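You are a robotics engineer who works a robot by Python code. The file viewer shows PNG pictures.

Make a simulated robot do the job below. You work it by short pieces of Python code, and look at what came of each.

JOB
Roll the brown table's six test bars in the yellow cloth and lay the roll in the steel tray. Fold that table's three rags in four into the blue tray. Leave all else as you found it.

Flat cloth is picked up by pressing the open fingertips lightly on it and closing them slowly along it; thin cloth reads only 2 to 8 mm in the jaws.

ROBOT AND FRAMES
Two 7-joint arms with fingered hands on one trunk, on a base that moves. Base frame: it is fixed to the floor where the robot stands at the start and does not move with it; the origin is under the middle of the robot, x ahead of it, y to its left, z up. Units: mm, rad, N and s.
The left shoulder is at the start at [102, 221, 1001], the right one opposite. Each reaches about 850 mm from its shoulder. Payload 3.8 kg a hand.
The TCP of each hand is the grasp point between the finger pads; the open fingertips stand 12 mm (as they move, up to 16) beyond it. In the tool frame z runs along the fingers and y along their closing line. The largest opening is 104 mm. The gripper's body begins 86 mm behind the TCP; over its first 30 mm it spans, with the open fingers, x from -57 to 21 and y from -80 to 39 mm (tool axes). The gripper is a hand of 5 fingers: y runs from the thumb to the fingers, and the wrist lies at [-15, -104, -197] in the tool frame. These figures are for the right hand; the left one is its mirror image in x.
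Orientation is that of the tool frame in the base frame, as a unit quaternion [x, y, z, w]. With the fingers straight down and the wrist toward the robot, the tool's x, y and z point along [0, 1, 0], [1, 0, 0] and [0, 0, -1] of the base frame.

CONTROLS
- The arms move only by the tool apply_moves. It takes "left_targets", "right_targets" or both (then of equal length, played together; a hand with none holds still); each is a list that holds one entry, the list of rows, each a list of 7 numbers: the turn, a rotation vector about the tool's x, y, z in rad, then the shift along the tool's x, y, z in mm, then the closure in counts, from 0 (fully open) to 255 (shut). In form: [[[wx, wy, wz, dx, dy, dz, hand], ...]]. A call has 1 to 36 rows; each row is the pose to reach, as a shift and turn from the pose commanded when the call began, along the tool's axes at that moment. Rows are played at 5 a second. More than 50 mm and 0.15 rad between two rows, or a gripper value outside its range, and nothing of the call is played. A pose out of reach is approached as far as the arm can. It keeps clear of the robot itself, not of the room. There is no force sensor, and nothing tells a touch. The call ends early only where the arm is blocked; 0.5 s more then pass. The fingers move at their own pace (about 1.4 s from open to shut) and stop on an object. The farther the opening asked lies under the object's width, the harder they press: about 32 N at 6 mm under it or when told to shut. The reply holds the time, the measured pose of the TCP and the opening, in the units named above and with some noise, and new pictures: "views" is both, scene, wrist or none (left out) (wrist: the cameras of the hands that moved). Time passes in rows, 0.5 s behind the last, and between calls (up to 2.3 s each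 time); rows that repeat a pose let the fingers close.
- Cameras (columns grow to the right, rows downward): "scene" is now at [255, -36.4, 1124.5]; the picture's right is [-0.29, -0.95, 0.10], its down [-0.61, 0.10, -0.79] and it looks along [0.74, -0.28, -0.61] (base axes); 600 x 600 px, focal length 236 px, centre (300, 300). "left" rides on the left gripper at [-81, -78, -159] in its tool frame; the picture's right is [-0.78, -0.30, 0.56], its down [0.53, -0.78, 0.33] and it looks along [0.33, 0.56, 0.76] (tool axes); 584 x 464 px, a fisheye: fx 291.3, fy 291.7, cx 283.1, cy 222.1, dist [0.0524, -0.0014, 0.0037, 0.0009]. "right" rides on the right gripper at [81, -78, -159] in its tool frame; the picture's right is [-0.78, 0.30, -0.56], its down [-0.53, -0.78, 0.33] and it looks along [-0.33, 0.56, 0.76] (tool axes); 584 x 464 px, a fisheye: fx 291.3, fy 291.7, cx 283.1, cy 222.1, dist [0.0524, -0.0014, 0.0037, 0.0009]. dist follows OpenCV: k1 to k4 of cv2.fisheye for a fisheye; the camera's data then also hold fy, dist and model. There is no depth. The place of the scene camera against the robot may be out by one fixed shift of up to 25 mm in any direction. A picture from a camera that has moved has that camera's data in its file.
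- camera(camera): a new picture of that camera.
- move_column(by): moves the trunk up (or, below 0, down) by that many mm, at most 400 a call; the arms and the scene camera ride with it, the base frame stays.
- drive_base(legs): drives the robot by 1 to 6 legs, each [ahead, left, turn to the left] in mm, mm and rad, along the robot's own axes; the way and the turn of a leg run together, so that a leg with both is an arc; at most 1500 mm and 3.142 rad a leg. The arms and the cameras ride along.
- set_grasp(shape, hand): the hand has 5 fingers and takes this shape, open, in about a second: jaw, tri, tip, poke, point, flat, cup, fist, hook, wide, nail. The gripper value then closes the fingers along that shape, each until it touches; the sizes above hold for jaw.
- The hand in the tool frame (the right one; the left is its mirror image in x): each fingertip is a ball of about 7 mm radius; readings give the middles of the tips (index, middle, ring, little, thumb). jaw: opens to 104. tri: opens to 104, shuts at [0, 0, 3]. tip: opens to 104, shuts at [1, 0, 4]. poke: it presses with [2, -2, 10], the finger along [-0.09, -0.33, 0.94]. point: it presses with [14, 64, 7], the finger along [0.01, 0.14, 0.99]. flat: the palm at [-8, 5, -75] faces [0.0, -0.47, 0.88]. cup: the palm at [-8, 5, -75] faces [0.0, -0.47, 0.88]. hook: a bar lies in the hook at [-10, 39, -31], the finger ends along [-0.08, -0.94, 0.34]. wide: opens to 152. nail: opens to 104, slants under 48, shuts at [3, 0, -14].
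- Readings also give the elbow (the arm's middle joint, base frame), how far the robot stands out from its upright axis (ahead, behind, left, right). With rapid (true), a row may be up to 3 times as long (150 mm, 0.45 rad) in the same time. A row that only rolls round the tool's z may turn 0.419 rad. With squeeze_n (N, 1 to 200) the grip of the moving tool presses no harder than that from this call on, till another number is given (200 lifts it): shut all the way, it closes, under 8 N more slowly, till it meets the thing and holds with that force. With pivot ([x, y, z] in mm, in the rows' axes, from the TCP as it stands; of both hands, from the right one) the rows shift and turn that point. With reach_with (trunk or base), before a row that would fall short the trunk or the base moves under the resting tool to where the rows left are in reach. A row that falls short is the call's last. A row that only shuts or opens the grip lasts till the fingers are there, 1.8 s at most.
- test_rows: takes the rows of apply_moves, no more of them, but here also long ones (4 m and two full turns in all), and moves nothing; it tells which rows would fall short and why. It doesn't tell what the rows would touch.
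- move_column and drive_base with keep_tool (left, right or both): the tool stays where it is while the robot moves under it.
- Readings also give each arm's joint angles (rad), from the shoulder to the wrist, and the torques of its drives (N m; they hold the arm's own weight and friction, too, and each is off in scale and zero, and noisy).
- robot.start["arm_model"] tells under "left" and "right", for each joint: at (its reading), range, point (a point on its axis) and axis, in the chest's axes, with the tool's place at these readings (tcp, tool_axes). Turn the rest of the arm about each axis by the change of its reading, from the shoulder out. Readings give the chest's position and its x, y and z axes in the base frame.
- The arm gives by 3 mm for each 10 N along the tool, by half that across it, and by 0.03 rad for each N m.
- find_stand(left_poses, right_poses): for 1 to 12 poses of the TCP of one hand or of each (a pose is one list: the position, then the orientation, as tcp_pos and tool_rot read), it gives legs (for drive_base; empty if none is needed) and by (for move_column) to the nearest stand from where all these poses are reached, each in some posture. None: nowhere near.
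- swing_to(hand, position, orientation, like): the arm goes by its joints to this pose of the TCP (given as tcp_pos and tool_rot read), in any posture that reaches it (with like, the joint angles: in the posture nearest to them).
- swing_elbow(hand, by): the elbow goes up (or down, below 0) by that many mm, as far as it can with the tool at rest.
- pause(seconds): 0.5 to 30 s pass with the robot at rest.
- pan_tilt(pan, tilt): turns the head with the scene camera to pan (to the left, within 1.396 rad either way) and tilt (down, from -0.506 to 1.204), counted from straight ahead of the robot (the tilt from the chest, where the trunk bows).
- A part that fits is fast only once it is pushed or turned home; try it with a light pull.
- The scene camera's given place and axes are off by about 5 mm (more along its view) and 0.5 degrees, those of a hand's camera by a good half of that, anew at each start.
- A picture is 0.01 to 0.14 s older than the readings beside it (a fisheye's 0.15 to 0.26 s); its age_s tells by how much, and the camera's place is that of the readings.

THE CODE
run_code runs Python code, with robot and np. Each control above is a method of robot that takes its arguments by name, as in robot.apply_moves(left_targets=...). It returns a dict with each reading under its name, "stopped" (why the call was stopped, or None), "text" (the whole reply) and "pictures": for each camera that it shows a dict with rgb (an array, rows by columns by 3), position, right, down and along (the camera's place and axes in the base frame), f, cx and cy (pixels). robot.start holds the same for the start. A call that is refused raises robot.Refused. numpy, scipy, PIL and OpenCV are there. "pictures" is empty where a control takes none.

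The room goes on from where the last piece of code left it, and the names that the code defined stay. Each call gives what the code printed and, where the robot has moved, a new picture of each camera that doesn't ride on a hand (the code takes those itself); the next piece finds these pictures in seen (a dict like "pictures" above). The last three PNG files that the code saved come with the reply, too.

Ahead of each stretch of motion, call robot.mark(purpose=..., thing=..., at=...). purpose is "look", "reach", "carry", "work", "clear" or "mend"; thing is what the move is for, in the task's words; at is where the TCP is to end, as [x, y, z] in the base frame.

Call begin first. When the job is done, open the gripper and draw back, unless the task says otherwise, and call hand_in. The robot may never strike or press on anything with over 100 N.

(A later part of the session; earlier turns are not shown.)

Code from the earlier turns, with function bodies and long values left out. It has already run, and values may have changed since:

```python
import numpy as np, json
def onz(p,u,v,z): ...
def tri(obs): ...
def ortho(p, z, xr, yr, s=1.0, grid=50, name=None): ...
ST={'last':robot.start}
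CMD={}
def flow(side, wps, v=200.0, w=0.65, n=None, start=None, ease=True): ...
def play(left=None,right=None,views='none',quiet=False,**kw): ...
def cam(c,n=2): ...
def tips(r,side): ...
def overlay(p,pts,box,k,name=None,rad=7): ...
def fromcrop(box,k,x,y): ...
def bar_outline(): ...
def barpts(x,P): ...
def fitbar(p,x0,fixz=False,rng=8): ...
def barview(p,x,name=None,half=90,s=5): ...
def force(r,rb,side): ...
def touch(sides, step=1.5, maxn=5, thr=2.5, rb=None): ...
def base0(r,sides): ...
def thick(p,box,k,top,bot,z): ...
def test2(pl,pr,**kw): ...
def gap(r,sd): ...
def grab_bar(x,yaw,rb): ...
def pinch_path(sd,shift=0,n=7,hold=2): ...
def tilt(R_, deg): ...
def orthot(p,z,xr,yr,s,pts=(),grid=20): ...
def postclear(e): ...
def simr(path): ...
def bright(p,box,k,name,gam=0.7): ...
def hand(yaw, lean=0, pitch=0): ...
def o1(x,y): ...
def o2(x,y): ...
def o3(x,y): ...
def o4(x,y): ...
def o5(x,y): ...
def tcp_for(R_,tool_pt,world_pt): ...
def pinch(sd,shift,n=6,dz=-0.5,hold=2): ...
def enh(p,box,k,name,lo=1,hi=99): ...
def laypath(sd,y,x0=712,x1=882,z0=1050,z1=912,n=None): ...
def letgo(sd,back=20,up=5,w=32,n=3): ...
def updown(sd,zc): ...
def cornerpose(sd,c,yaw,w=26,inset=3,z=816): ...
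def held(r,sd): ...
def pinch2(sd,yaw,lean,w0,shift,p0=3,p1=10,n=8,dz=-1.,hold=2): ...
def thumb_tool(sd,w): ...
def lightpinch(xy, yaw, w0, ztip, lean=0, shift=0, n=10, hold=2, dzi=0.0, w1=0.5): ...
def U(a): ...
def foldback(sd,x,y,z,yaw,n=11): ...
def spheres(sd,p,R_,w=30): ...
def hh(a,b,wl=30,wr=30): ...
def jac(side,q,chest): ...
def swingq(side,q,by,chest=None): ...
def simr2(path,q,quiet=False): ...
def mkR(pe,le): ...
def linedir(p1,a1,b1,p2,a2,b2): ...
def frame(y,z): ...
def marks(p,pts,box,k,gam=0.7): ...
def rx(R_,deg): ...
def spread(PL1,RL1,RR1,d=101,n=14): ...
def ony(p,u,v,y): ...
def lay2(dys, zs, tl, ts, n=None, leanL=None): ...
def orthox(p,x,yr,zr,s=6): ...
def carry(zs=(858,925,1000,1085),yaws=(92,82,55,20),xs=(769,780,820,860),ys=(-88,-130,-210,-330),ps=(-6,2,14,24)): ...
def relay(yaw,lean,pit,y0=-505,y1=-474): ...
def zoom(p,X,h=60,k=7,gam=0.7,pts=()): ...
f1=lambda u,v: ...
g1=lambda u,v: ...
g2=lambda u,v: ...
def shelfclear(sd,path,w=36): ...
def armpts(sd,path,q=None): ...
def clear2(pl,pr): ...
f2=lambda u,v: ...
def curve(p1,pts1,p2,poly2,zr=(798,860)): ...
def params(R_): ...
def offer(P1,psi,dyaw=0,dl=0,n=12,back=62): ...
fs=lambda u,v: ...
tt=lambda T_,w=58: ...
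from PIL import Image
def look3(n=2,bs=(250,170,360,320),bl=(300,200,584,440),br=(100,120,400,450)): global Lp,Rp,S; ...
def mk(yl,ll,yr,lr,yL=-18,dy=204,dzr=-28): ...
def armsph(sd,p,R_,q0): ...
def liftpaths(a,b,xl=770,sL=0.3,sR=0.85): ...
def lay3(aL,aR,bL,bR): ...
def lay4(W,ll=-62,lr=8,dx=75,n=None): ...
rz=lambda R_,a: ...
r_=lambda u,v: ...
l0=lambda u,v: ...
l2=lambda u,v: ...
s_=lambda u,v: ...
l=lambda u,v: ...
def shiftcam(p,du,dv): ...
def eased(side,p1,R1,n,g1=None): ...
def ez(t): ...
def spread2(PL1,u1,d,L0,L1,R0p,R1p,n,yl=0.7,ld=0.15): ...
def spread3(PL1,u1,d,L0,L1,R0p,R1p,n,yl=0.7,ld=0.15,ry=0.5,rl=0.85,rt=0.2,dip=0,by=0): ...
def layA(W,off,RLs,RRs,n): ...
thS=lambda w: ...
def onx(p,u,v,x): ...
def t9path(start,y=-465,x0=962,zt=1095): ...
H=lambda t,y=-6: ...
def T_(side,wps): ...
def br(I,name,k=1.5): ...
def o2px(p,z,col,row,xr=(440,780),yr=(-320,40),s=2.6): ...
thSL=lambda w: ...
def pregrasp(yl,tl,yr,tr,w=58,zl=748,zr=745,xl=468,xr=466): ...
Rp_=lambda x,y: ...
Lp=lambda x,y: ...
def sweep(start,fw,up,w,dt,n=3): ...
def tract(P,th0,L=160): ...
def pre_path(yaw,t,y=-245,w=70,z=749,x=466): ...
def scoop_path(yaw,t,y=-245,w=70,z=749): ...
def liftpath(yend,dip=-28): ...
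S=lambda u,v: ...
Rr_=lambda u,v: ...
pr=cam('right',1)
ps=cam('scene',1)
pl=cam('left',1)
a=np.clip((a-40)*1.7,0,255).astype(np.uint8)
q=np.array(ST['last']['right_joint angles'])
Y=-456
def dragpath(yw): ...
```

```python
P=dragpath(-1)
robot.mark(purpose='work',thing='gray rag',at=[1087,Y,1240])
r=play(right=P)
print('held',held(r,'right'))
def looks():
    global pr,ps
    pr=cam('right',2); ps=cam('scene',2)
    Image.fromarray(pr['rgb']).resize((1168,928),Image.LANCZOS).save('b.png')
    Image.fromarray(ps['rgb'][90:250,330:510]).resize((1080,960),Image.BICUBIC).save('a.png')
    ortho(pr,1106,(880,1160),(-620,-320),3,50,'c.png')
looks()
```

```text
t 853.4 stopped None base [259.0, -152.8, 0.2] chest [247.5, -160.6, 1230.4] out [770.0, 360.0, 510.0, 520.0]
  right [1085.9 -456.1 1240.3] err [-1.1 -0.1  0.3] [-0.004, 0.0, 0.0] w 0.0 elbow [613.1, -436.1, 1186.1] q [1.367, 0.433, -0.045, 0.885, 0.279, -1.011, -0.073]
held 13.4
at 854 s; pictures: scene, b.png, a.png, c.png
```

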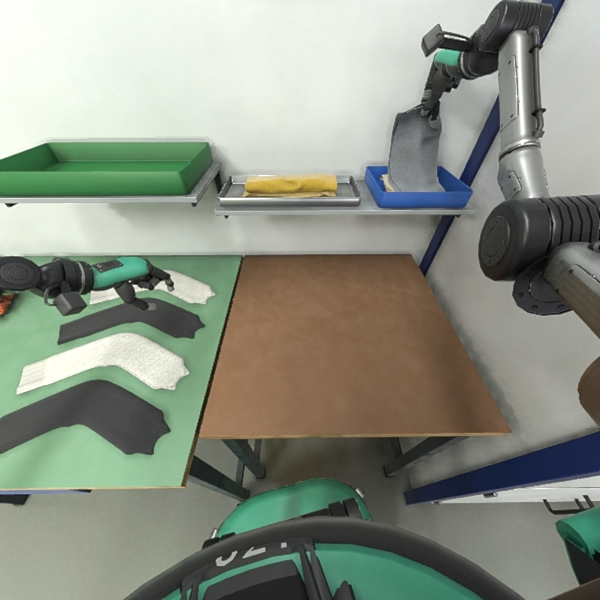

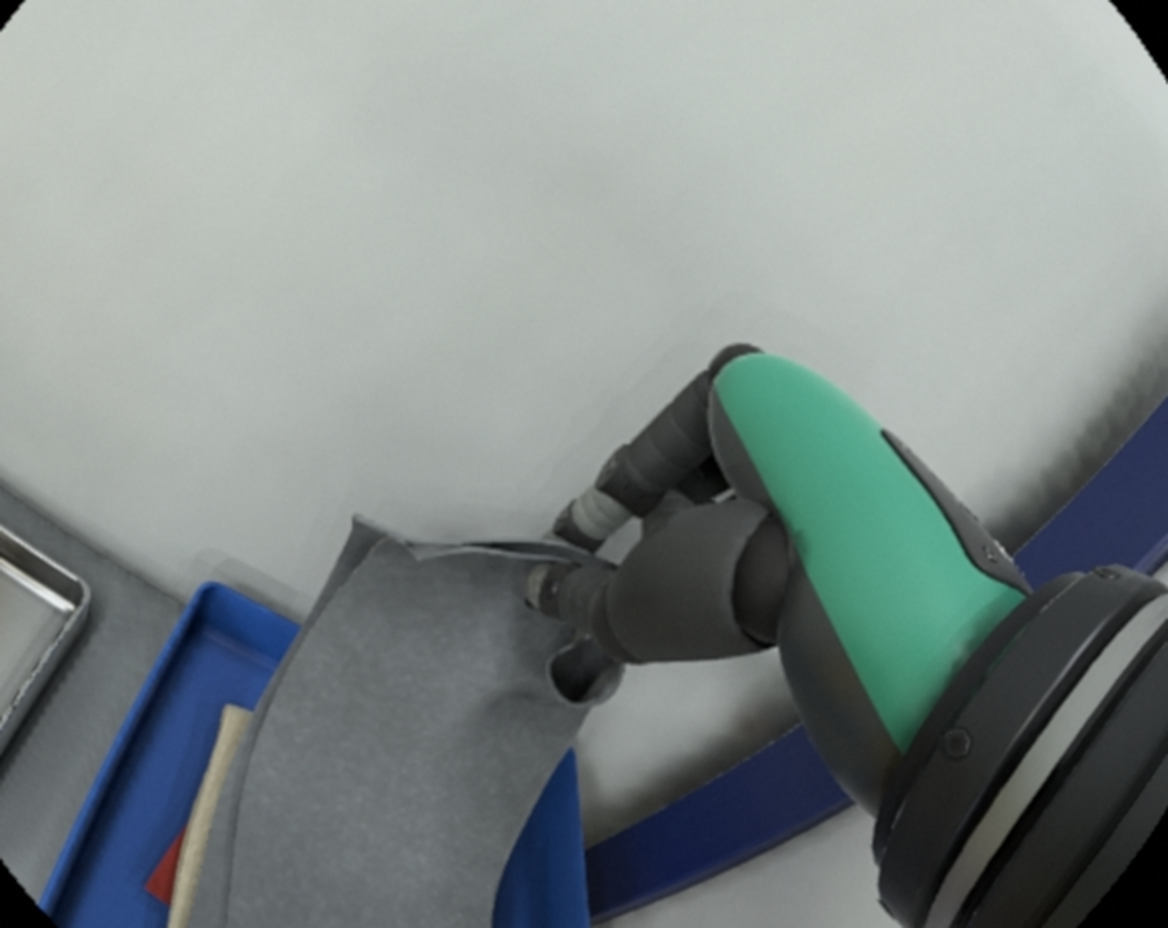

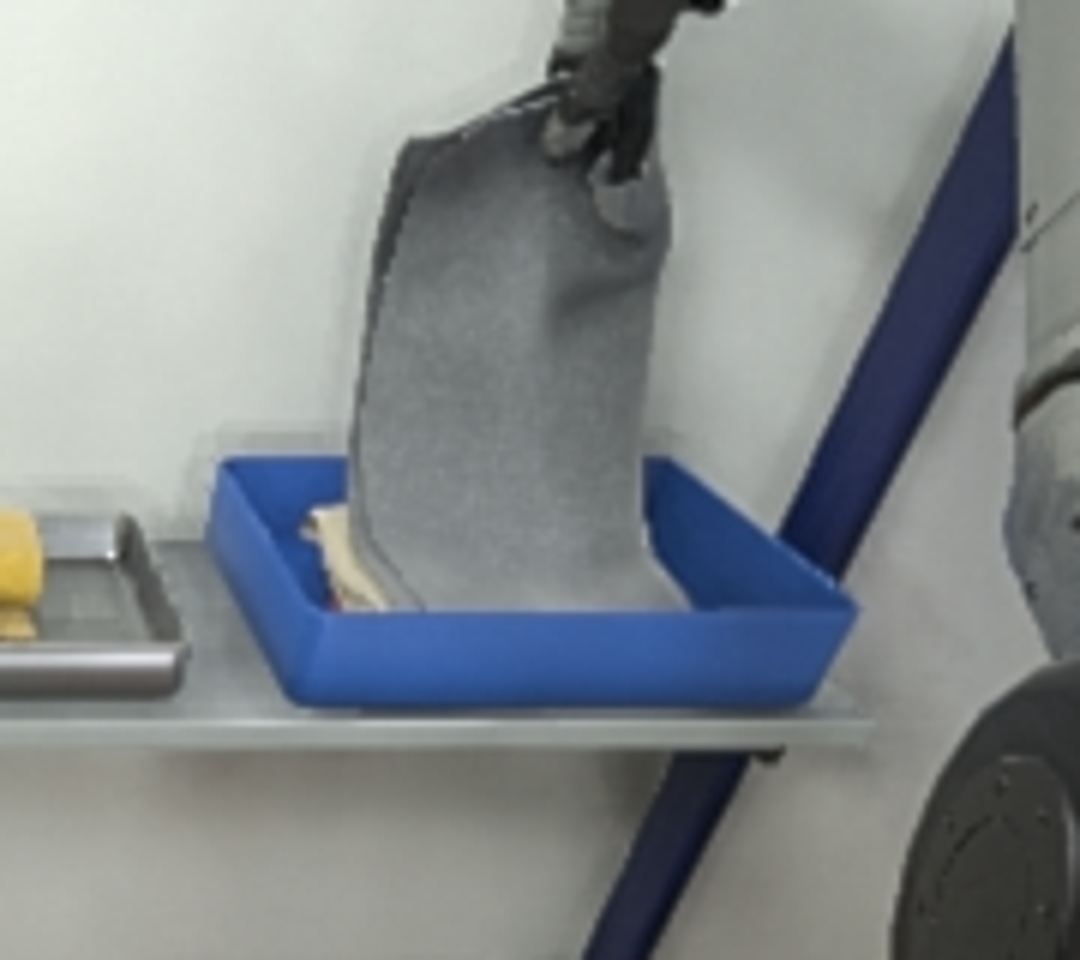

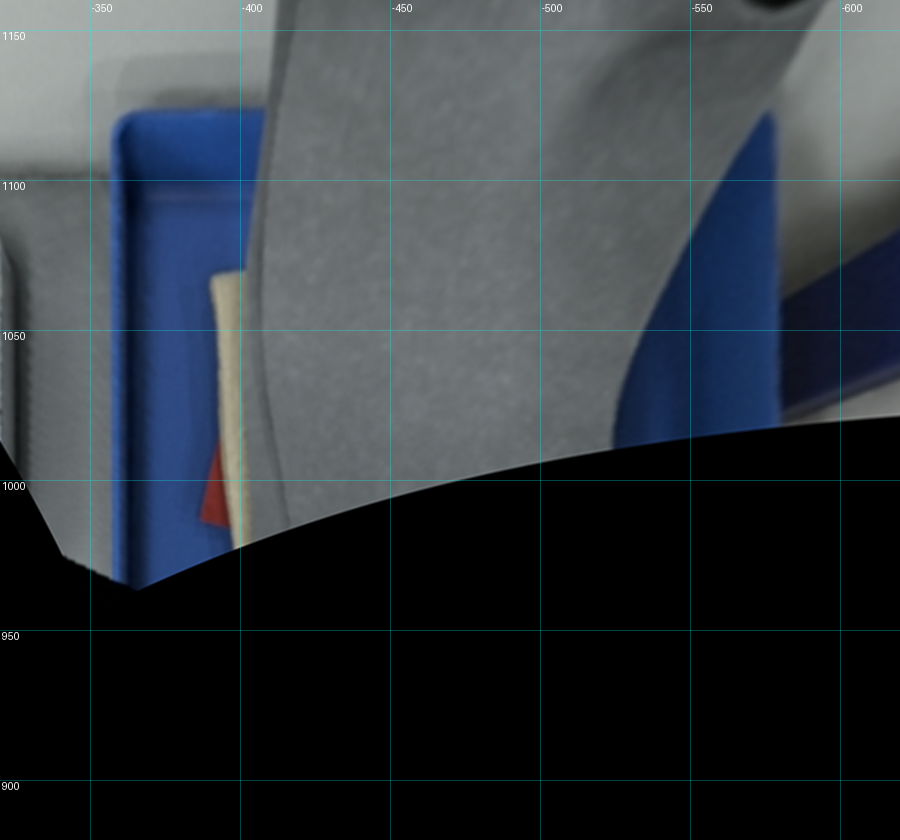

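```python
q=np.array(ST['last']['right_joint angles'])
wps=[dict(p=[1085,Y,1210],R=hand(-1,0,28)),dict(p=[1067,Y,1183],R=hand(-1,0,22)),dict(p=[1036,Y,1163],R=hand(-1,0,14))]
P=flow('right',wps,v=55,w=0.3)
m,_=simr2(P,q)
if test2([tuple(CMD['left'])],P) and m>105:
    robot.mark(purpose='work',thing='gray rag',at=[1036,Y,1163])
    r=play(right=P); print('held',held(r,'right')); looks()
```

```text
clear 178 at [ 605.64 -443.82 1159.33] end elbow [ 605.64 -443.82 1159.33] q [1.26, 0.46, -0.05, 0.99, 0.29, -1.31, -0.04] worst 0.2
10 every row is in reach
t 856.8 stopped None base [259.0, -152.8, 0.2] chest [247.5, -160.6, 1230.5] out [720.0, 360.0, 510.0, 510.0]
  right [1034.8 -455.2 1164. ] err [-1.2  0.8  1. ] [-0.004, 0.001, -0.004] w 0.0 elbow [605.1, -443.9, 1158.1] q [1.253, 0.459, -0.044, 1.002, 0.295, -1.316, -0.038]
held 13.4
at 857 s; pictures: scene, b.png, a.png, c.png
```

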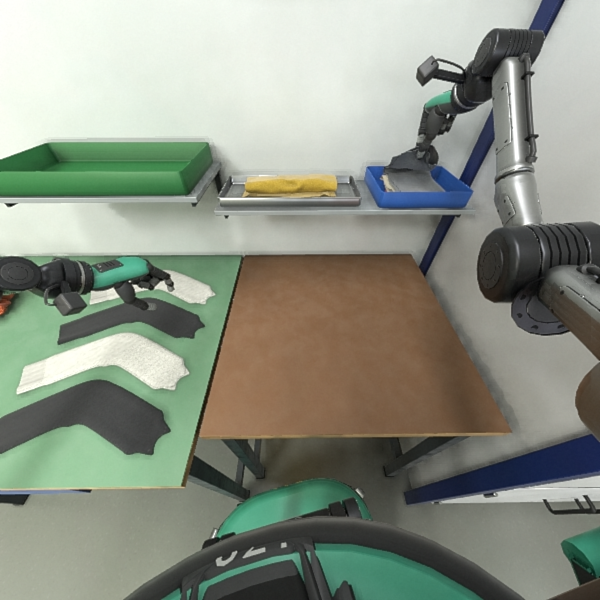

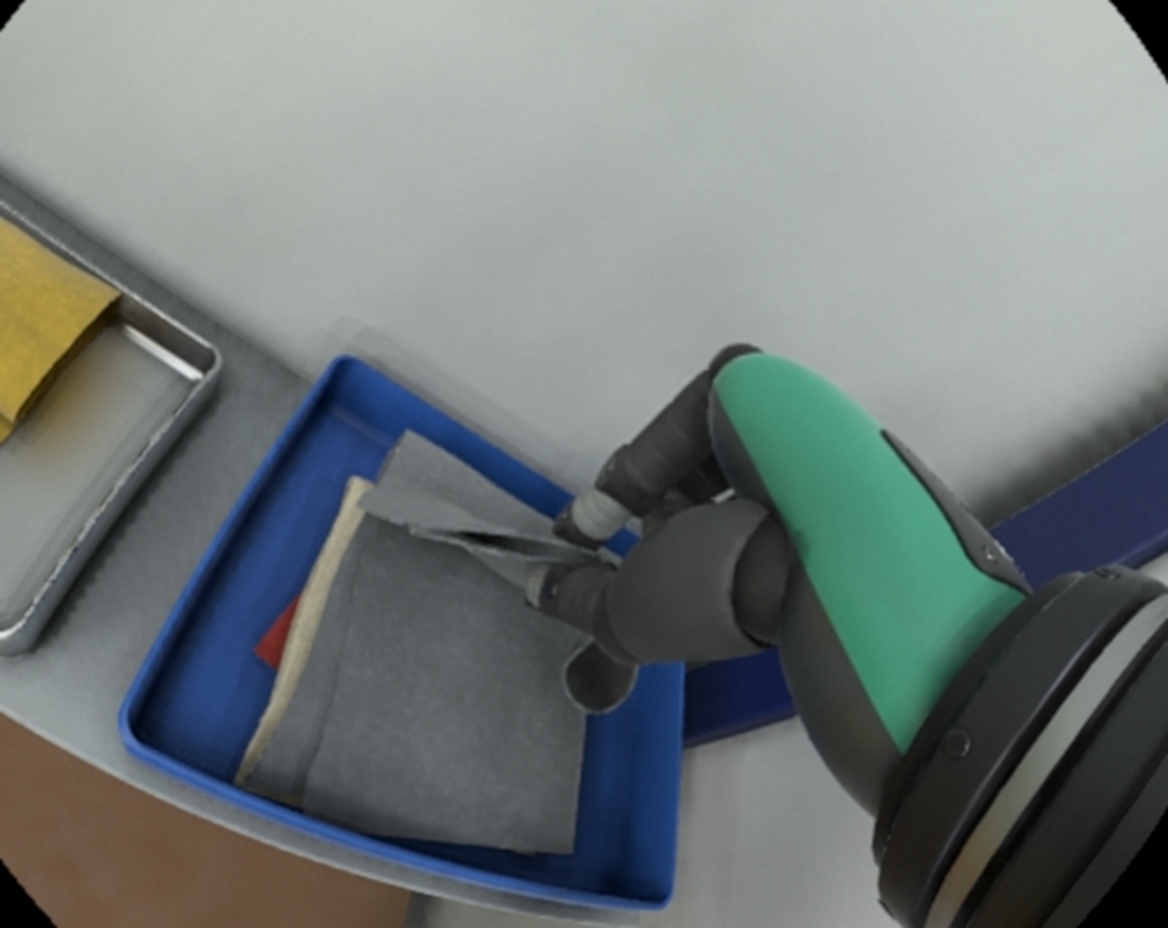

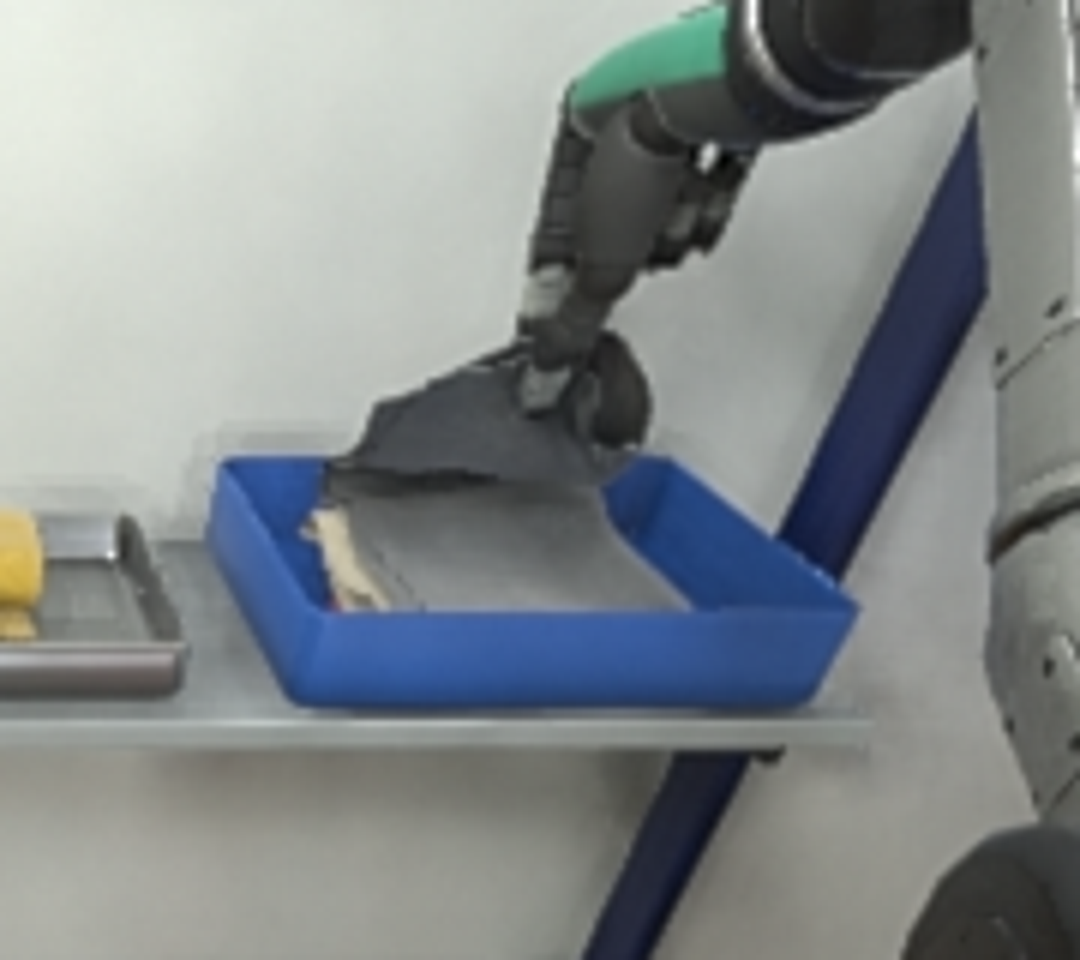

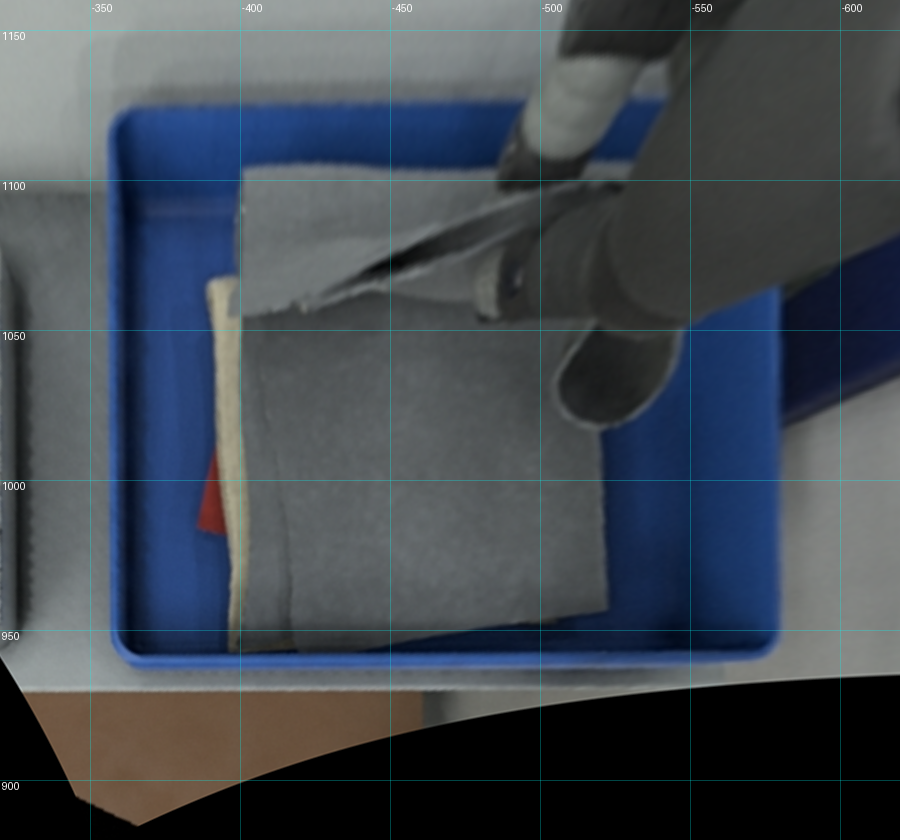

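```python
q=np.array(ST['last']['right_joint angles'])
wps=[dict(p=[1008,-457,1145],R=hand(2,0,18)),dict(p=[982,-458,1131],R=hand(4,0,24))]
P=flow('right',wps,v=50,w=0.3)
m,_=simr2(P,q)
if test2([tuple(CMD['left'])],P) and m>105:
    robot.mark(purpose='work',thing='gray rag',at=[982,-458,1131])
    r=play(right=P); print('held',held(r,'right')); looks()
```

```text
clear 148 at [ 550.11 -473.56 1064.09] end elbow [ 550.11 -473.56 1064.09] q [0.82, 0.51, 0.13, 1.51, 0.43, -1.26, -0.06] worst 0.0
7 every row is in reach
t 859.1 stopped None base [259.0, -152.8, 0.2] chest [247.5, -160.6, 1230.4] out [670.0, 360.0, 510.0, 500.0]
  right [ 981.3 -457.4 1132.4] err [-0.7  0.6  1.4] [0.001, -0.001, -0.003] w 0.0 elbow [550.9, -473.0, 1064.0] q [0.822, 0.508, 0.134, 1.513, 0.429, -1.271, -0.059]
held 13.4
at 859 s; pictures: scene, b.png, a.png, c.png
```

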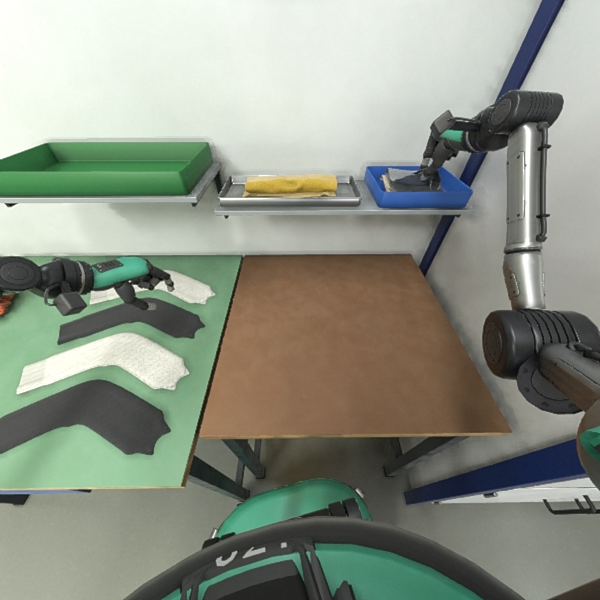

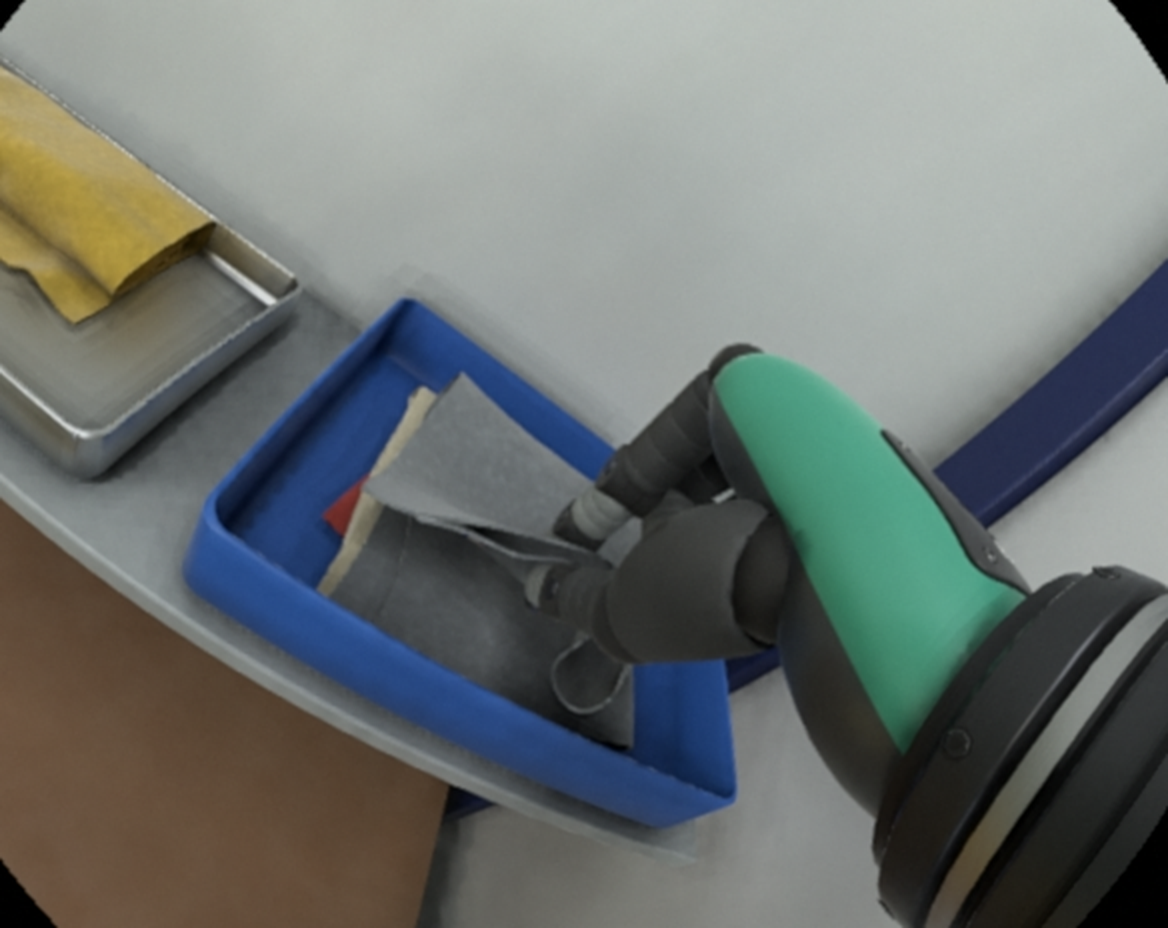

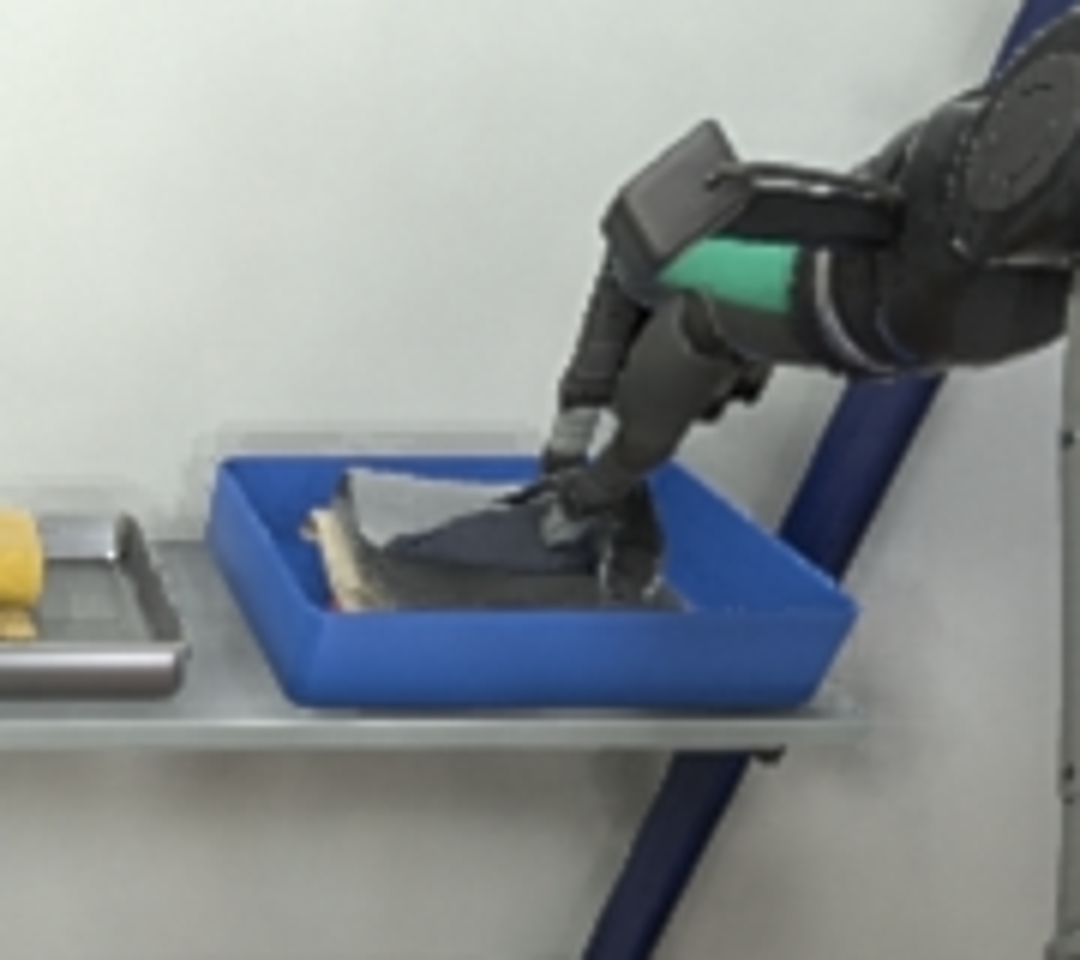

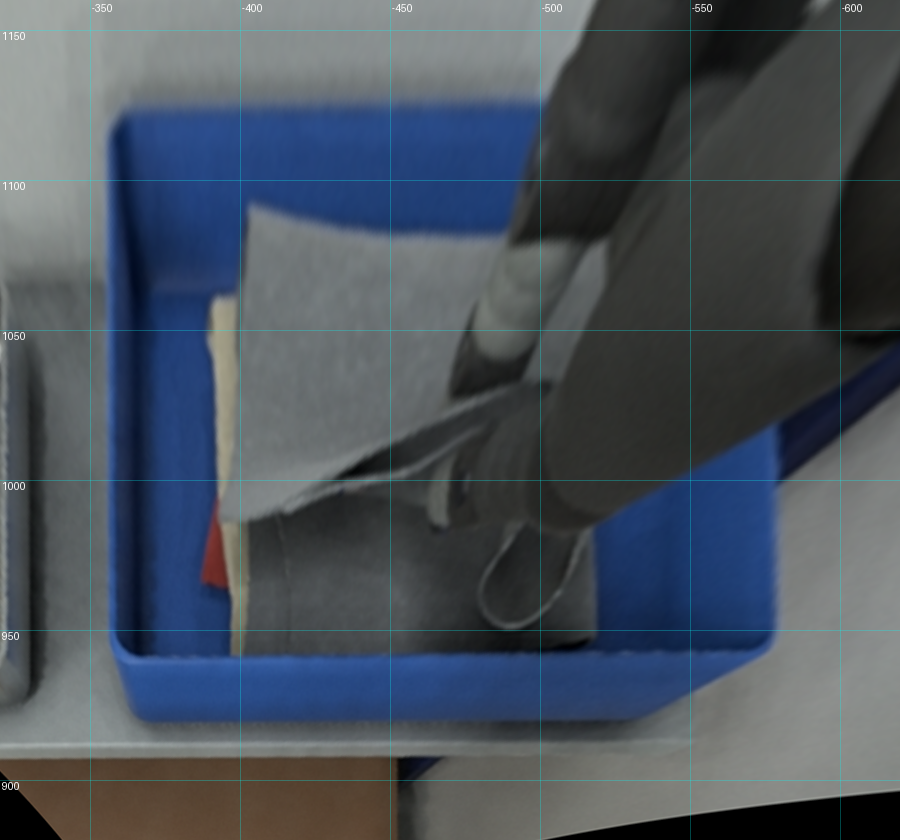

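```python
pr=cam('right',5); ps=cam('scene',6)
a=pr['rgb'][170:400,140:350].astype(float); a=np.clip((a-30)*1.9,0,255).astype(np.uint8)
Image.fromarray(a).resize((1050,1150),Image.BICUBIC).save('b.png')
a=ps['rgb'][155:205,370:460].astype(float); a=np.clip((a-20)*1.6,0,255).astype(np.uint8)
Image.fromarray(a).resize((1260,700),Image.BICUBIC).save('a.png')
S=lambda u,v:(ps,330+u/6,90+v/6)
Rr_=lambda u,v:(pr,u/2,v/2)
for nm,a,b in [('head L',S(380,548),Rr_(363,487)),('fold L',S(348,470),Rr_(462,374)),('loop near',S(612,595),Rr_(565,700)),('thumb',S(560,530),Rr_(540,588)),('rim nl',S(325,612),Rr_(213,502))]:
    X,e=tri([a,b]); print(nm,np.round(X),e)
print(tips(ST['last'],'right'))
```

```text
head L [ 974. -392. 1119.] [0.7, 0.7]
fold L [1062. -402. 1121.] [0.5, 0.5]
loop near [ 948. -480. 1112.] [2.3, 2.3]
thumb [ 970. -457. 1128.] [1.4, 1.4]
rim nl [ 942. -362. 1110.] [2.6, 2.6]
[[ 986.43 -454.73 1131.03]
 [ 956.46 -468.89 1186.16]
 [ 954.1  -484.59 1190.33]
 [ 950.44 -496.58 1194.6 ]
 [ 974.42 -457.91 1125.51]]
at 859 s; pictures: b.png, a.png
```

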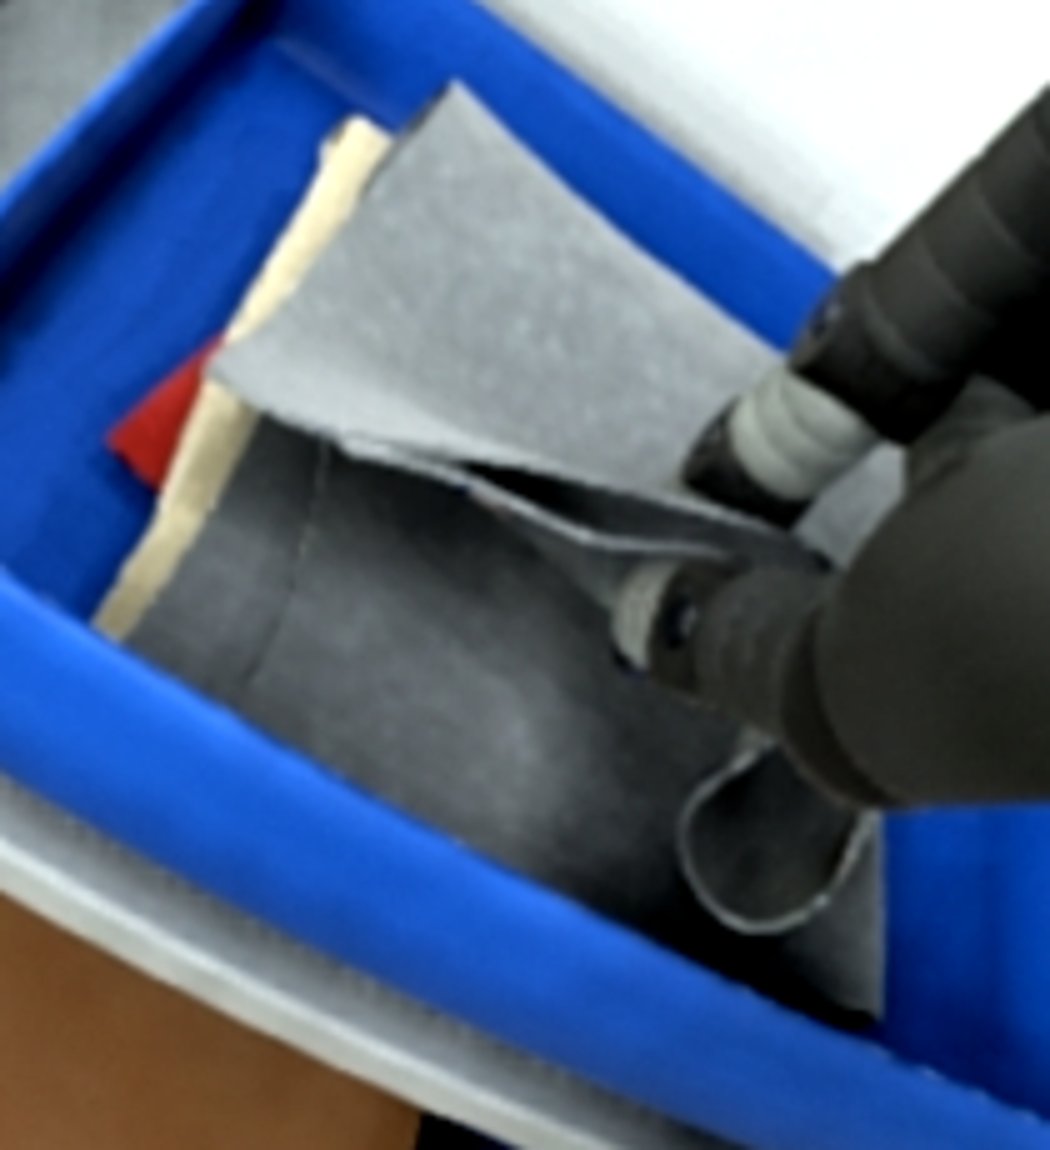

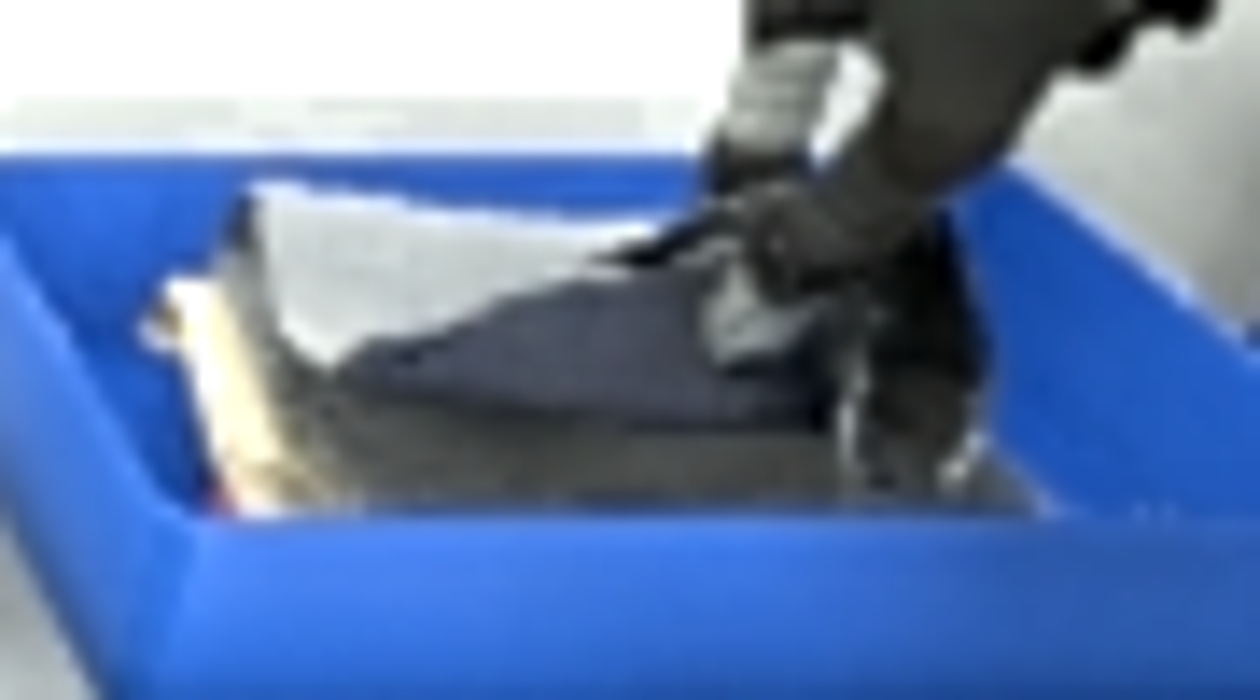

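```python
q=np.array(ST['last']['right_joint angles'])
P=eased('right',[980,-459,1129],hand(14,0,28),4)
m,_=simr2(P,q)
if test2([tuple(CMD['left'])],P) and m>105:
    robot.mark(purpose='work',thing='gray rag',at=[980,-459,1129])
    r=play(right=P); print('held',held(r,'right')); looks()
```

```text
clear 139 at [ 541.54 -482.78 1058.89] end elbow [ 541.54 -482.78 1058.89] q [0.78, 0.53, 0.21, 1.48, 0.66, -1.2, -0.27] worst 0.0
4 every row is in reach
t 860.4 stopped None base [259.0, -152.8, 0.2] chest [247.5, -160.6, 1230.4] out [660.0, 360.0, 510.0, 510.0]
  right [ 978.8 -459.3 1129.7] err [-1.2 -0.3  0.7] [-0.0, -0.003, 0.001] w 0.0 elbow [541.0, -482.9, 1058.0] q [0.773, 0.531, 0.209, 1.494, 0.654, -1.204, -0.271]
held 13.4
at 860 s; pictures: scene, b.png, a.png, c.png
```

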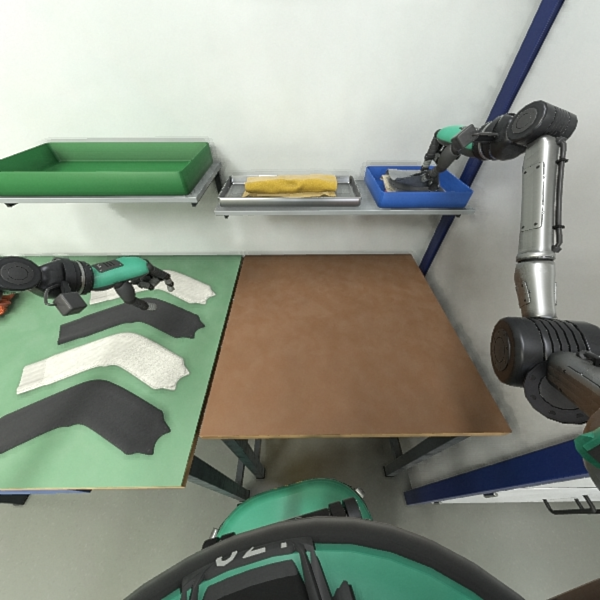

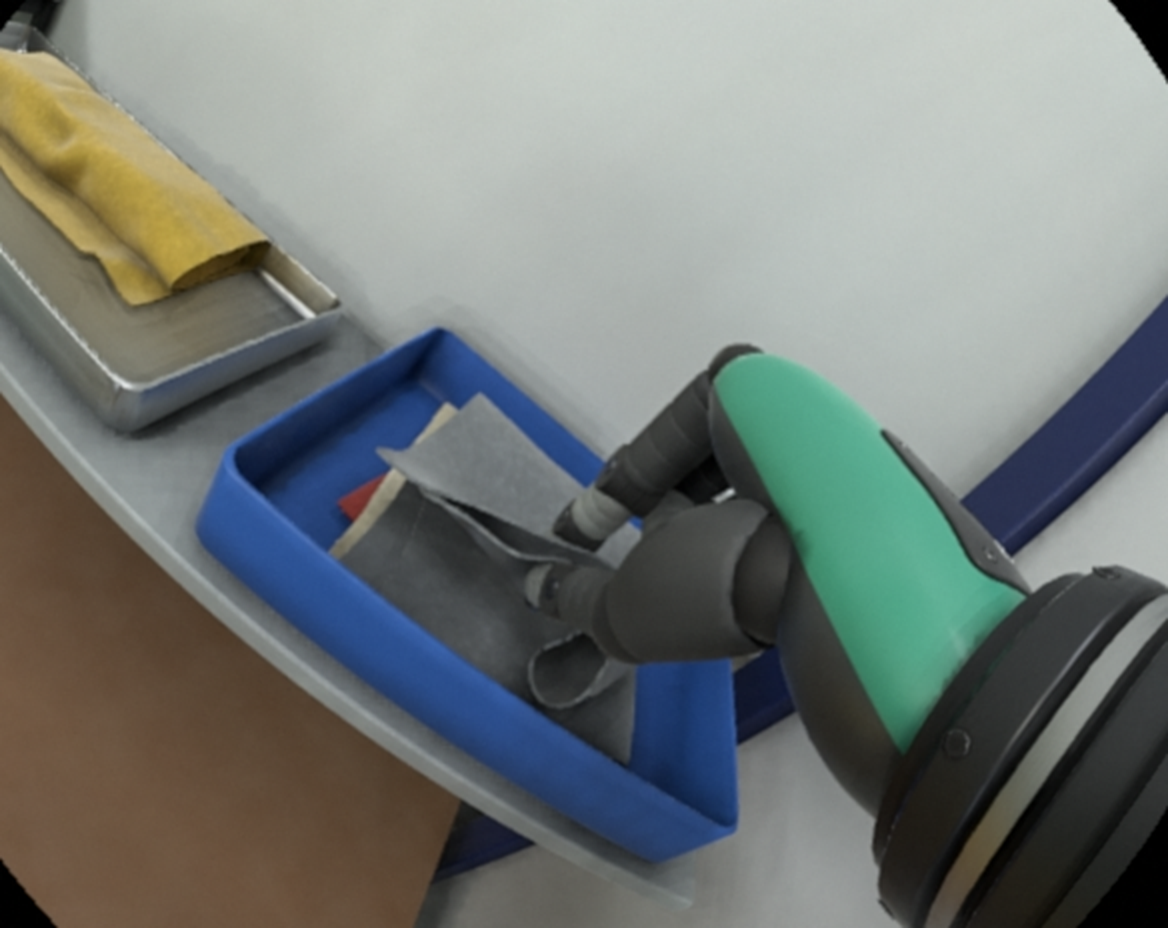

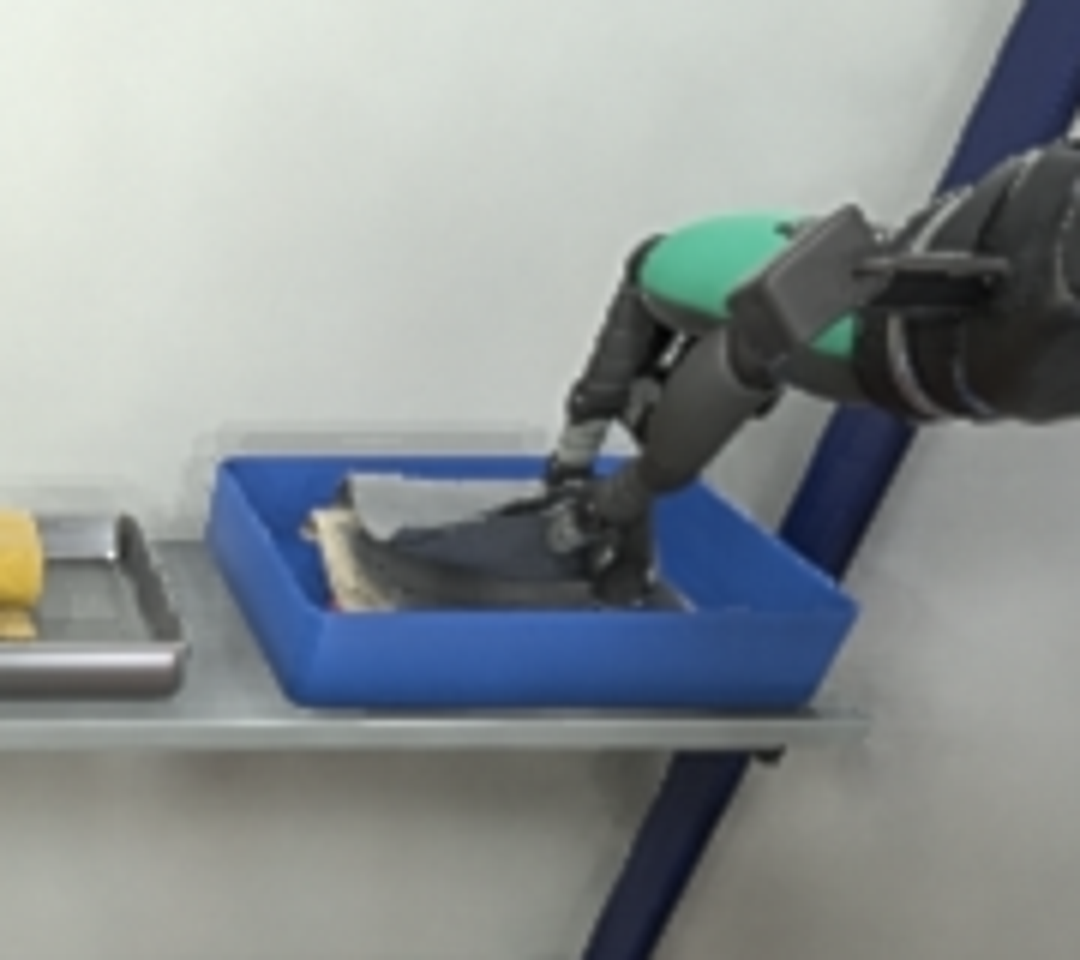

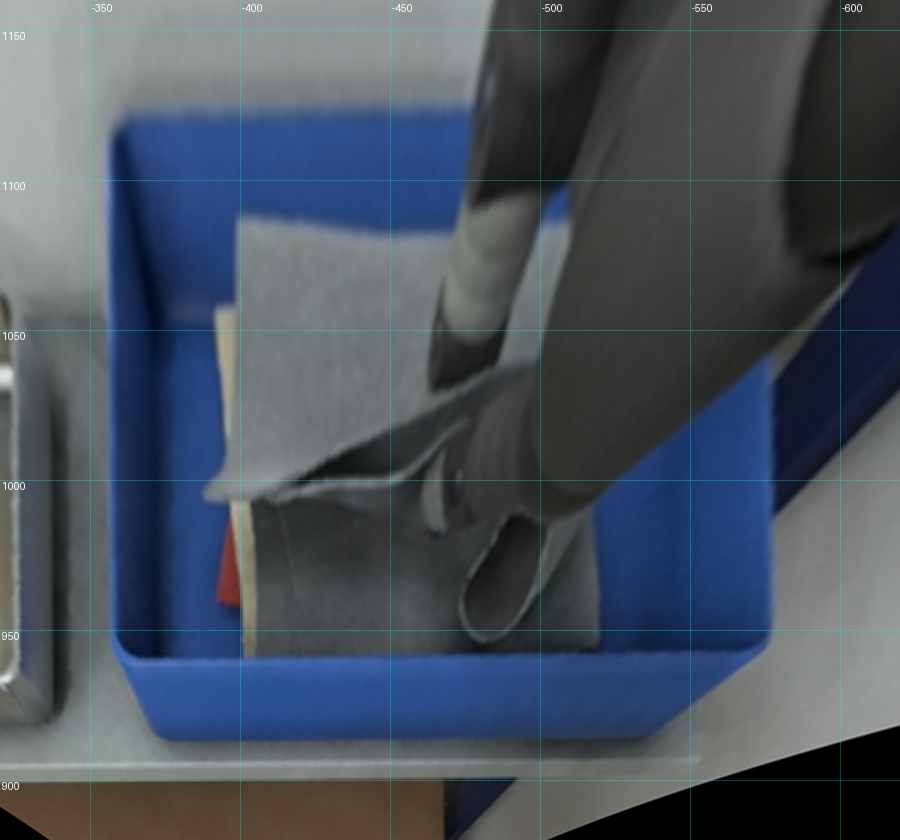

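```python
q=np.array(ST['last']['right_joint angles'])
wps=[dict(p=[979,-474,1138],R=hand(13,0,30)),dict(p=[978,-488,1133],R=hand(12,0,32)),dict(p=[977,-483,1126],R=hand(12,0,33)),dict(p=[976,-470,1124],R=hand(12,0,33))]
P=flow('right',wps,v=40,w=0.3)
m,_=simr2(P,q)
if test2([tuple(CMD['left'])],P) and m>105:
    robot.mark(purpose='work',thing='gray rag',at=[976,-470,1124])
    r=play(right=P); print('held',held(r,'right')); looks()
```

```text
clear 132 at [ 531.95 -490.08 1052.37] end elbow [ 524.99 -482.01 1039.61] q [0.68, 0.51, 0.28, 1.56, 0.66, -1.11, -0.29] worst 0.2
7 every row is in reach
t 862.2 stopped None base [259.0, -152.8, 0.2] chest [247.5, -160.6, 1230.5] out [660.0, 360.0, 510.0, 520.0]
  right [ 974.9 -469.7 1125.3] err [-1.1  0.3  1.3] [0.001, -0.002, 0.001] w 0.0 elbow [524.9, -483.0, 1040.0] q [0.681, 0.513, 0.274, 1.562, 0.66, -1.112, -0.279]
held 13.4
at 862 s; pictures: scene, b.png, a.png, c.png
```

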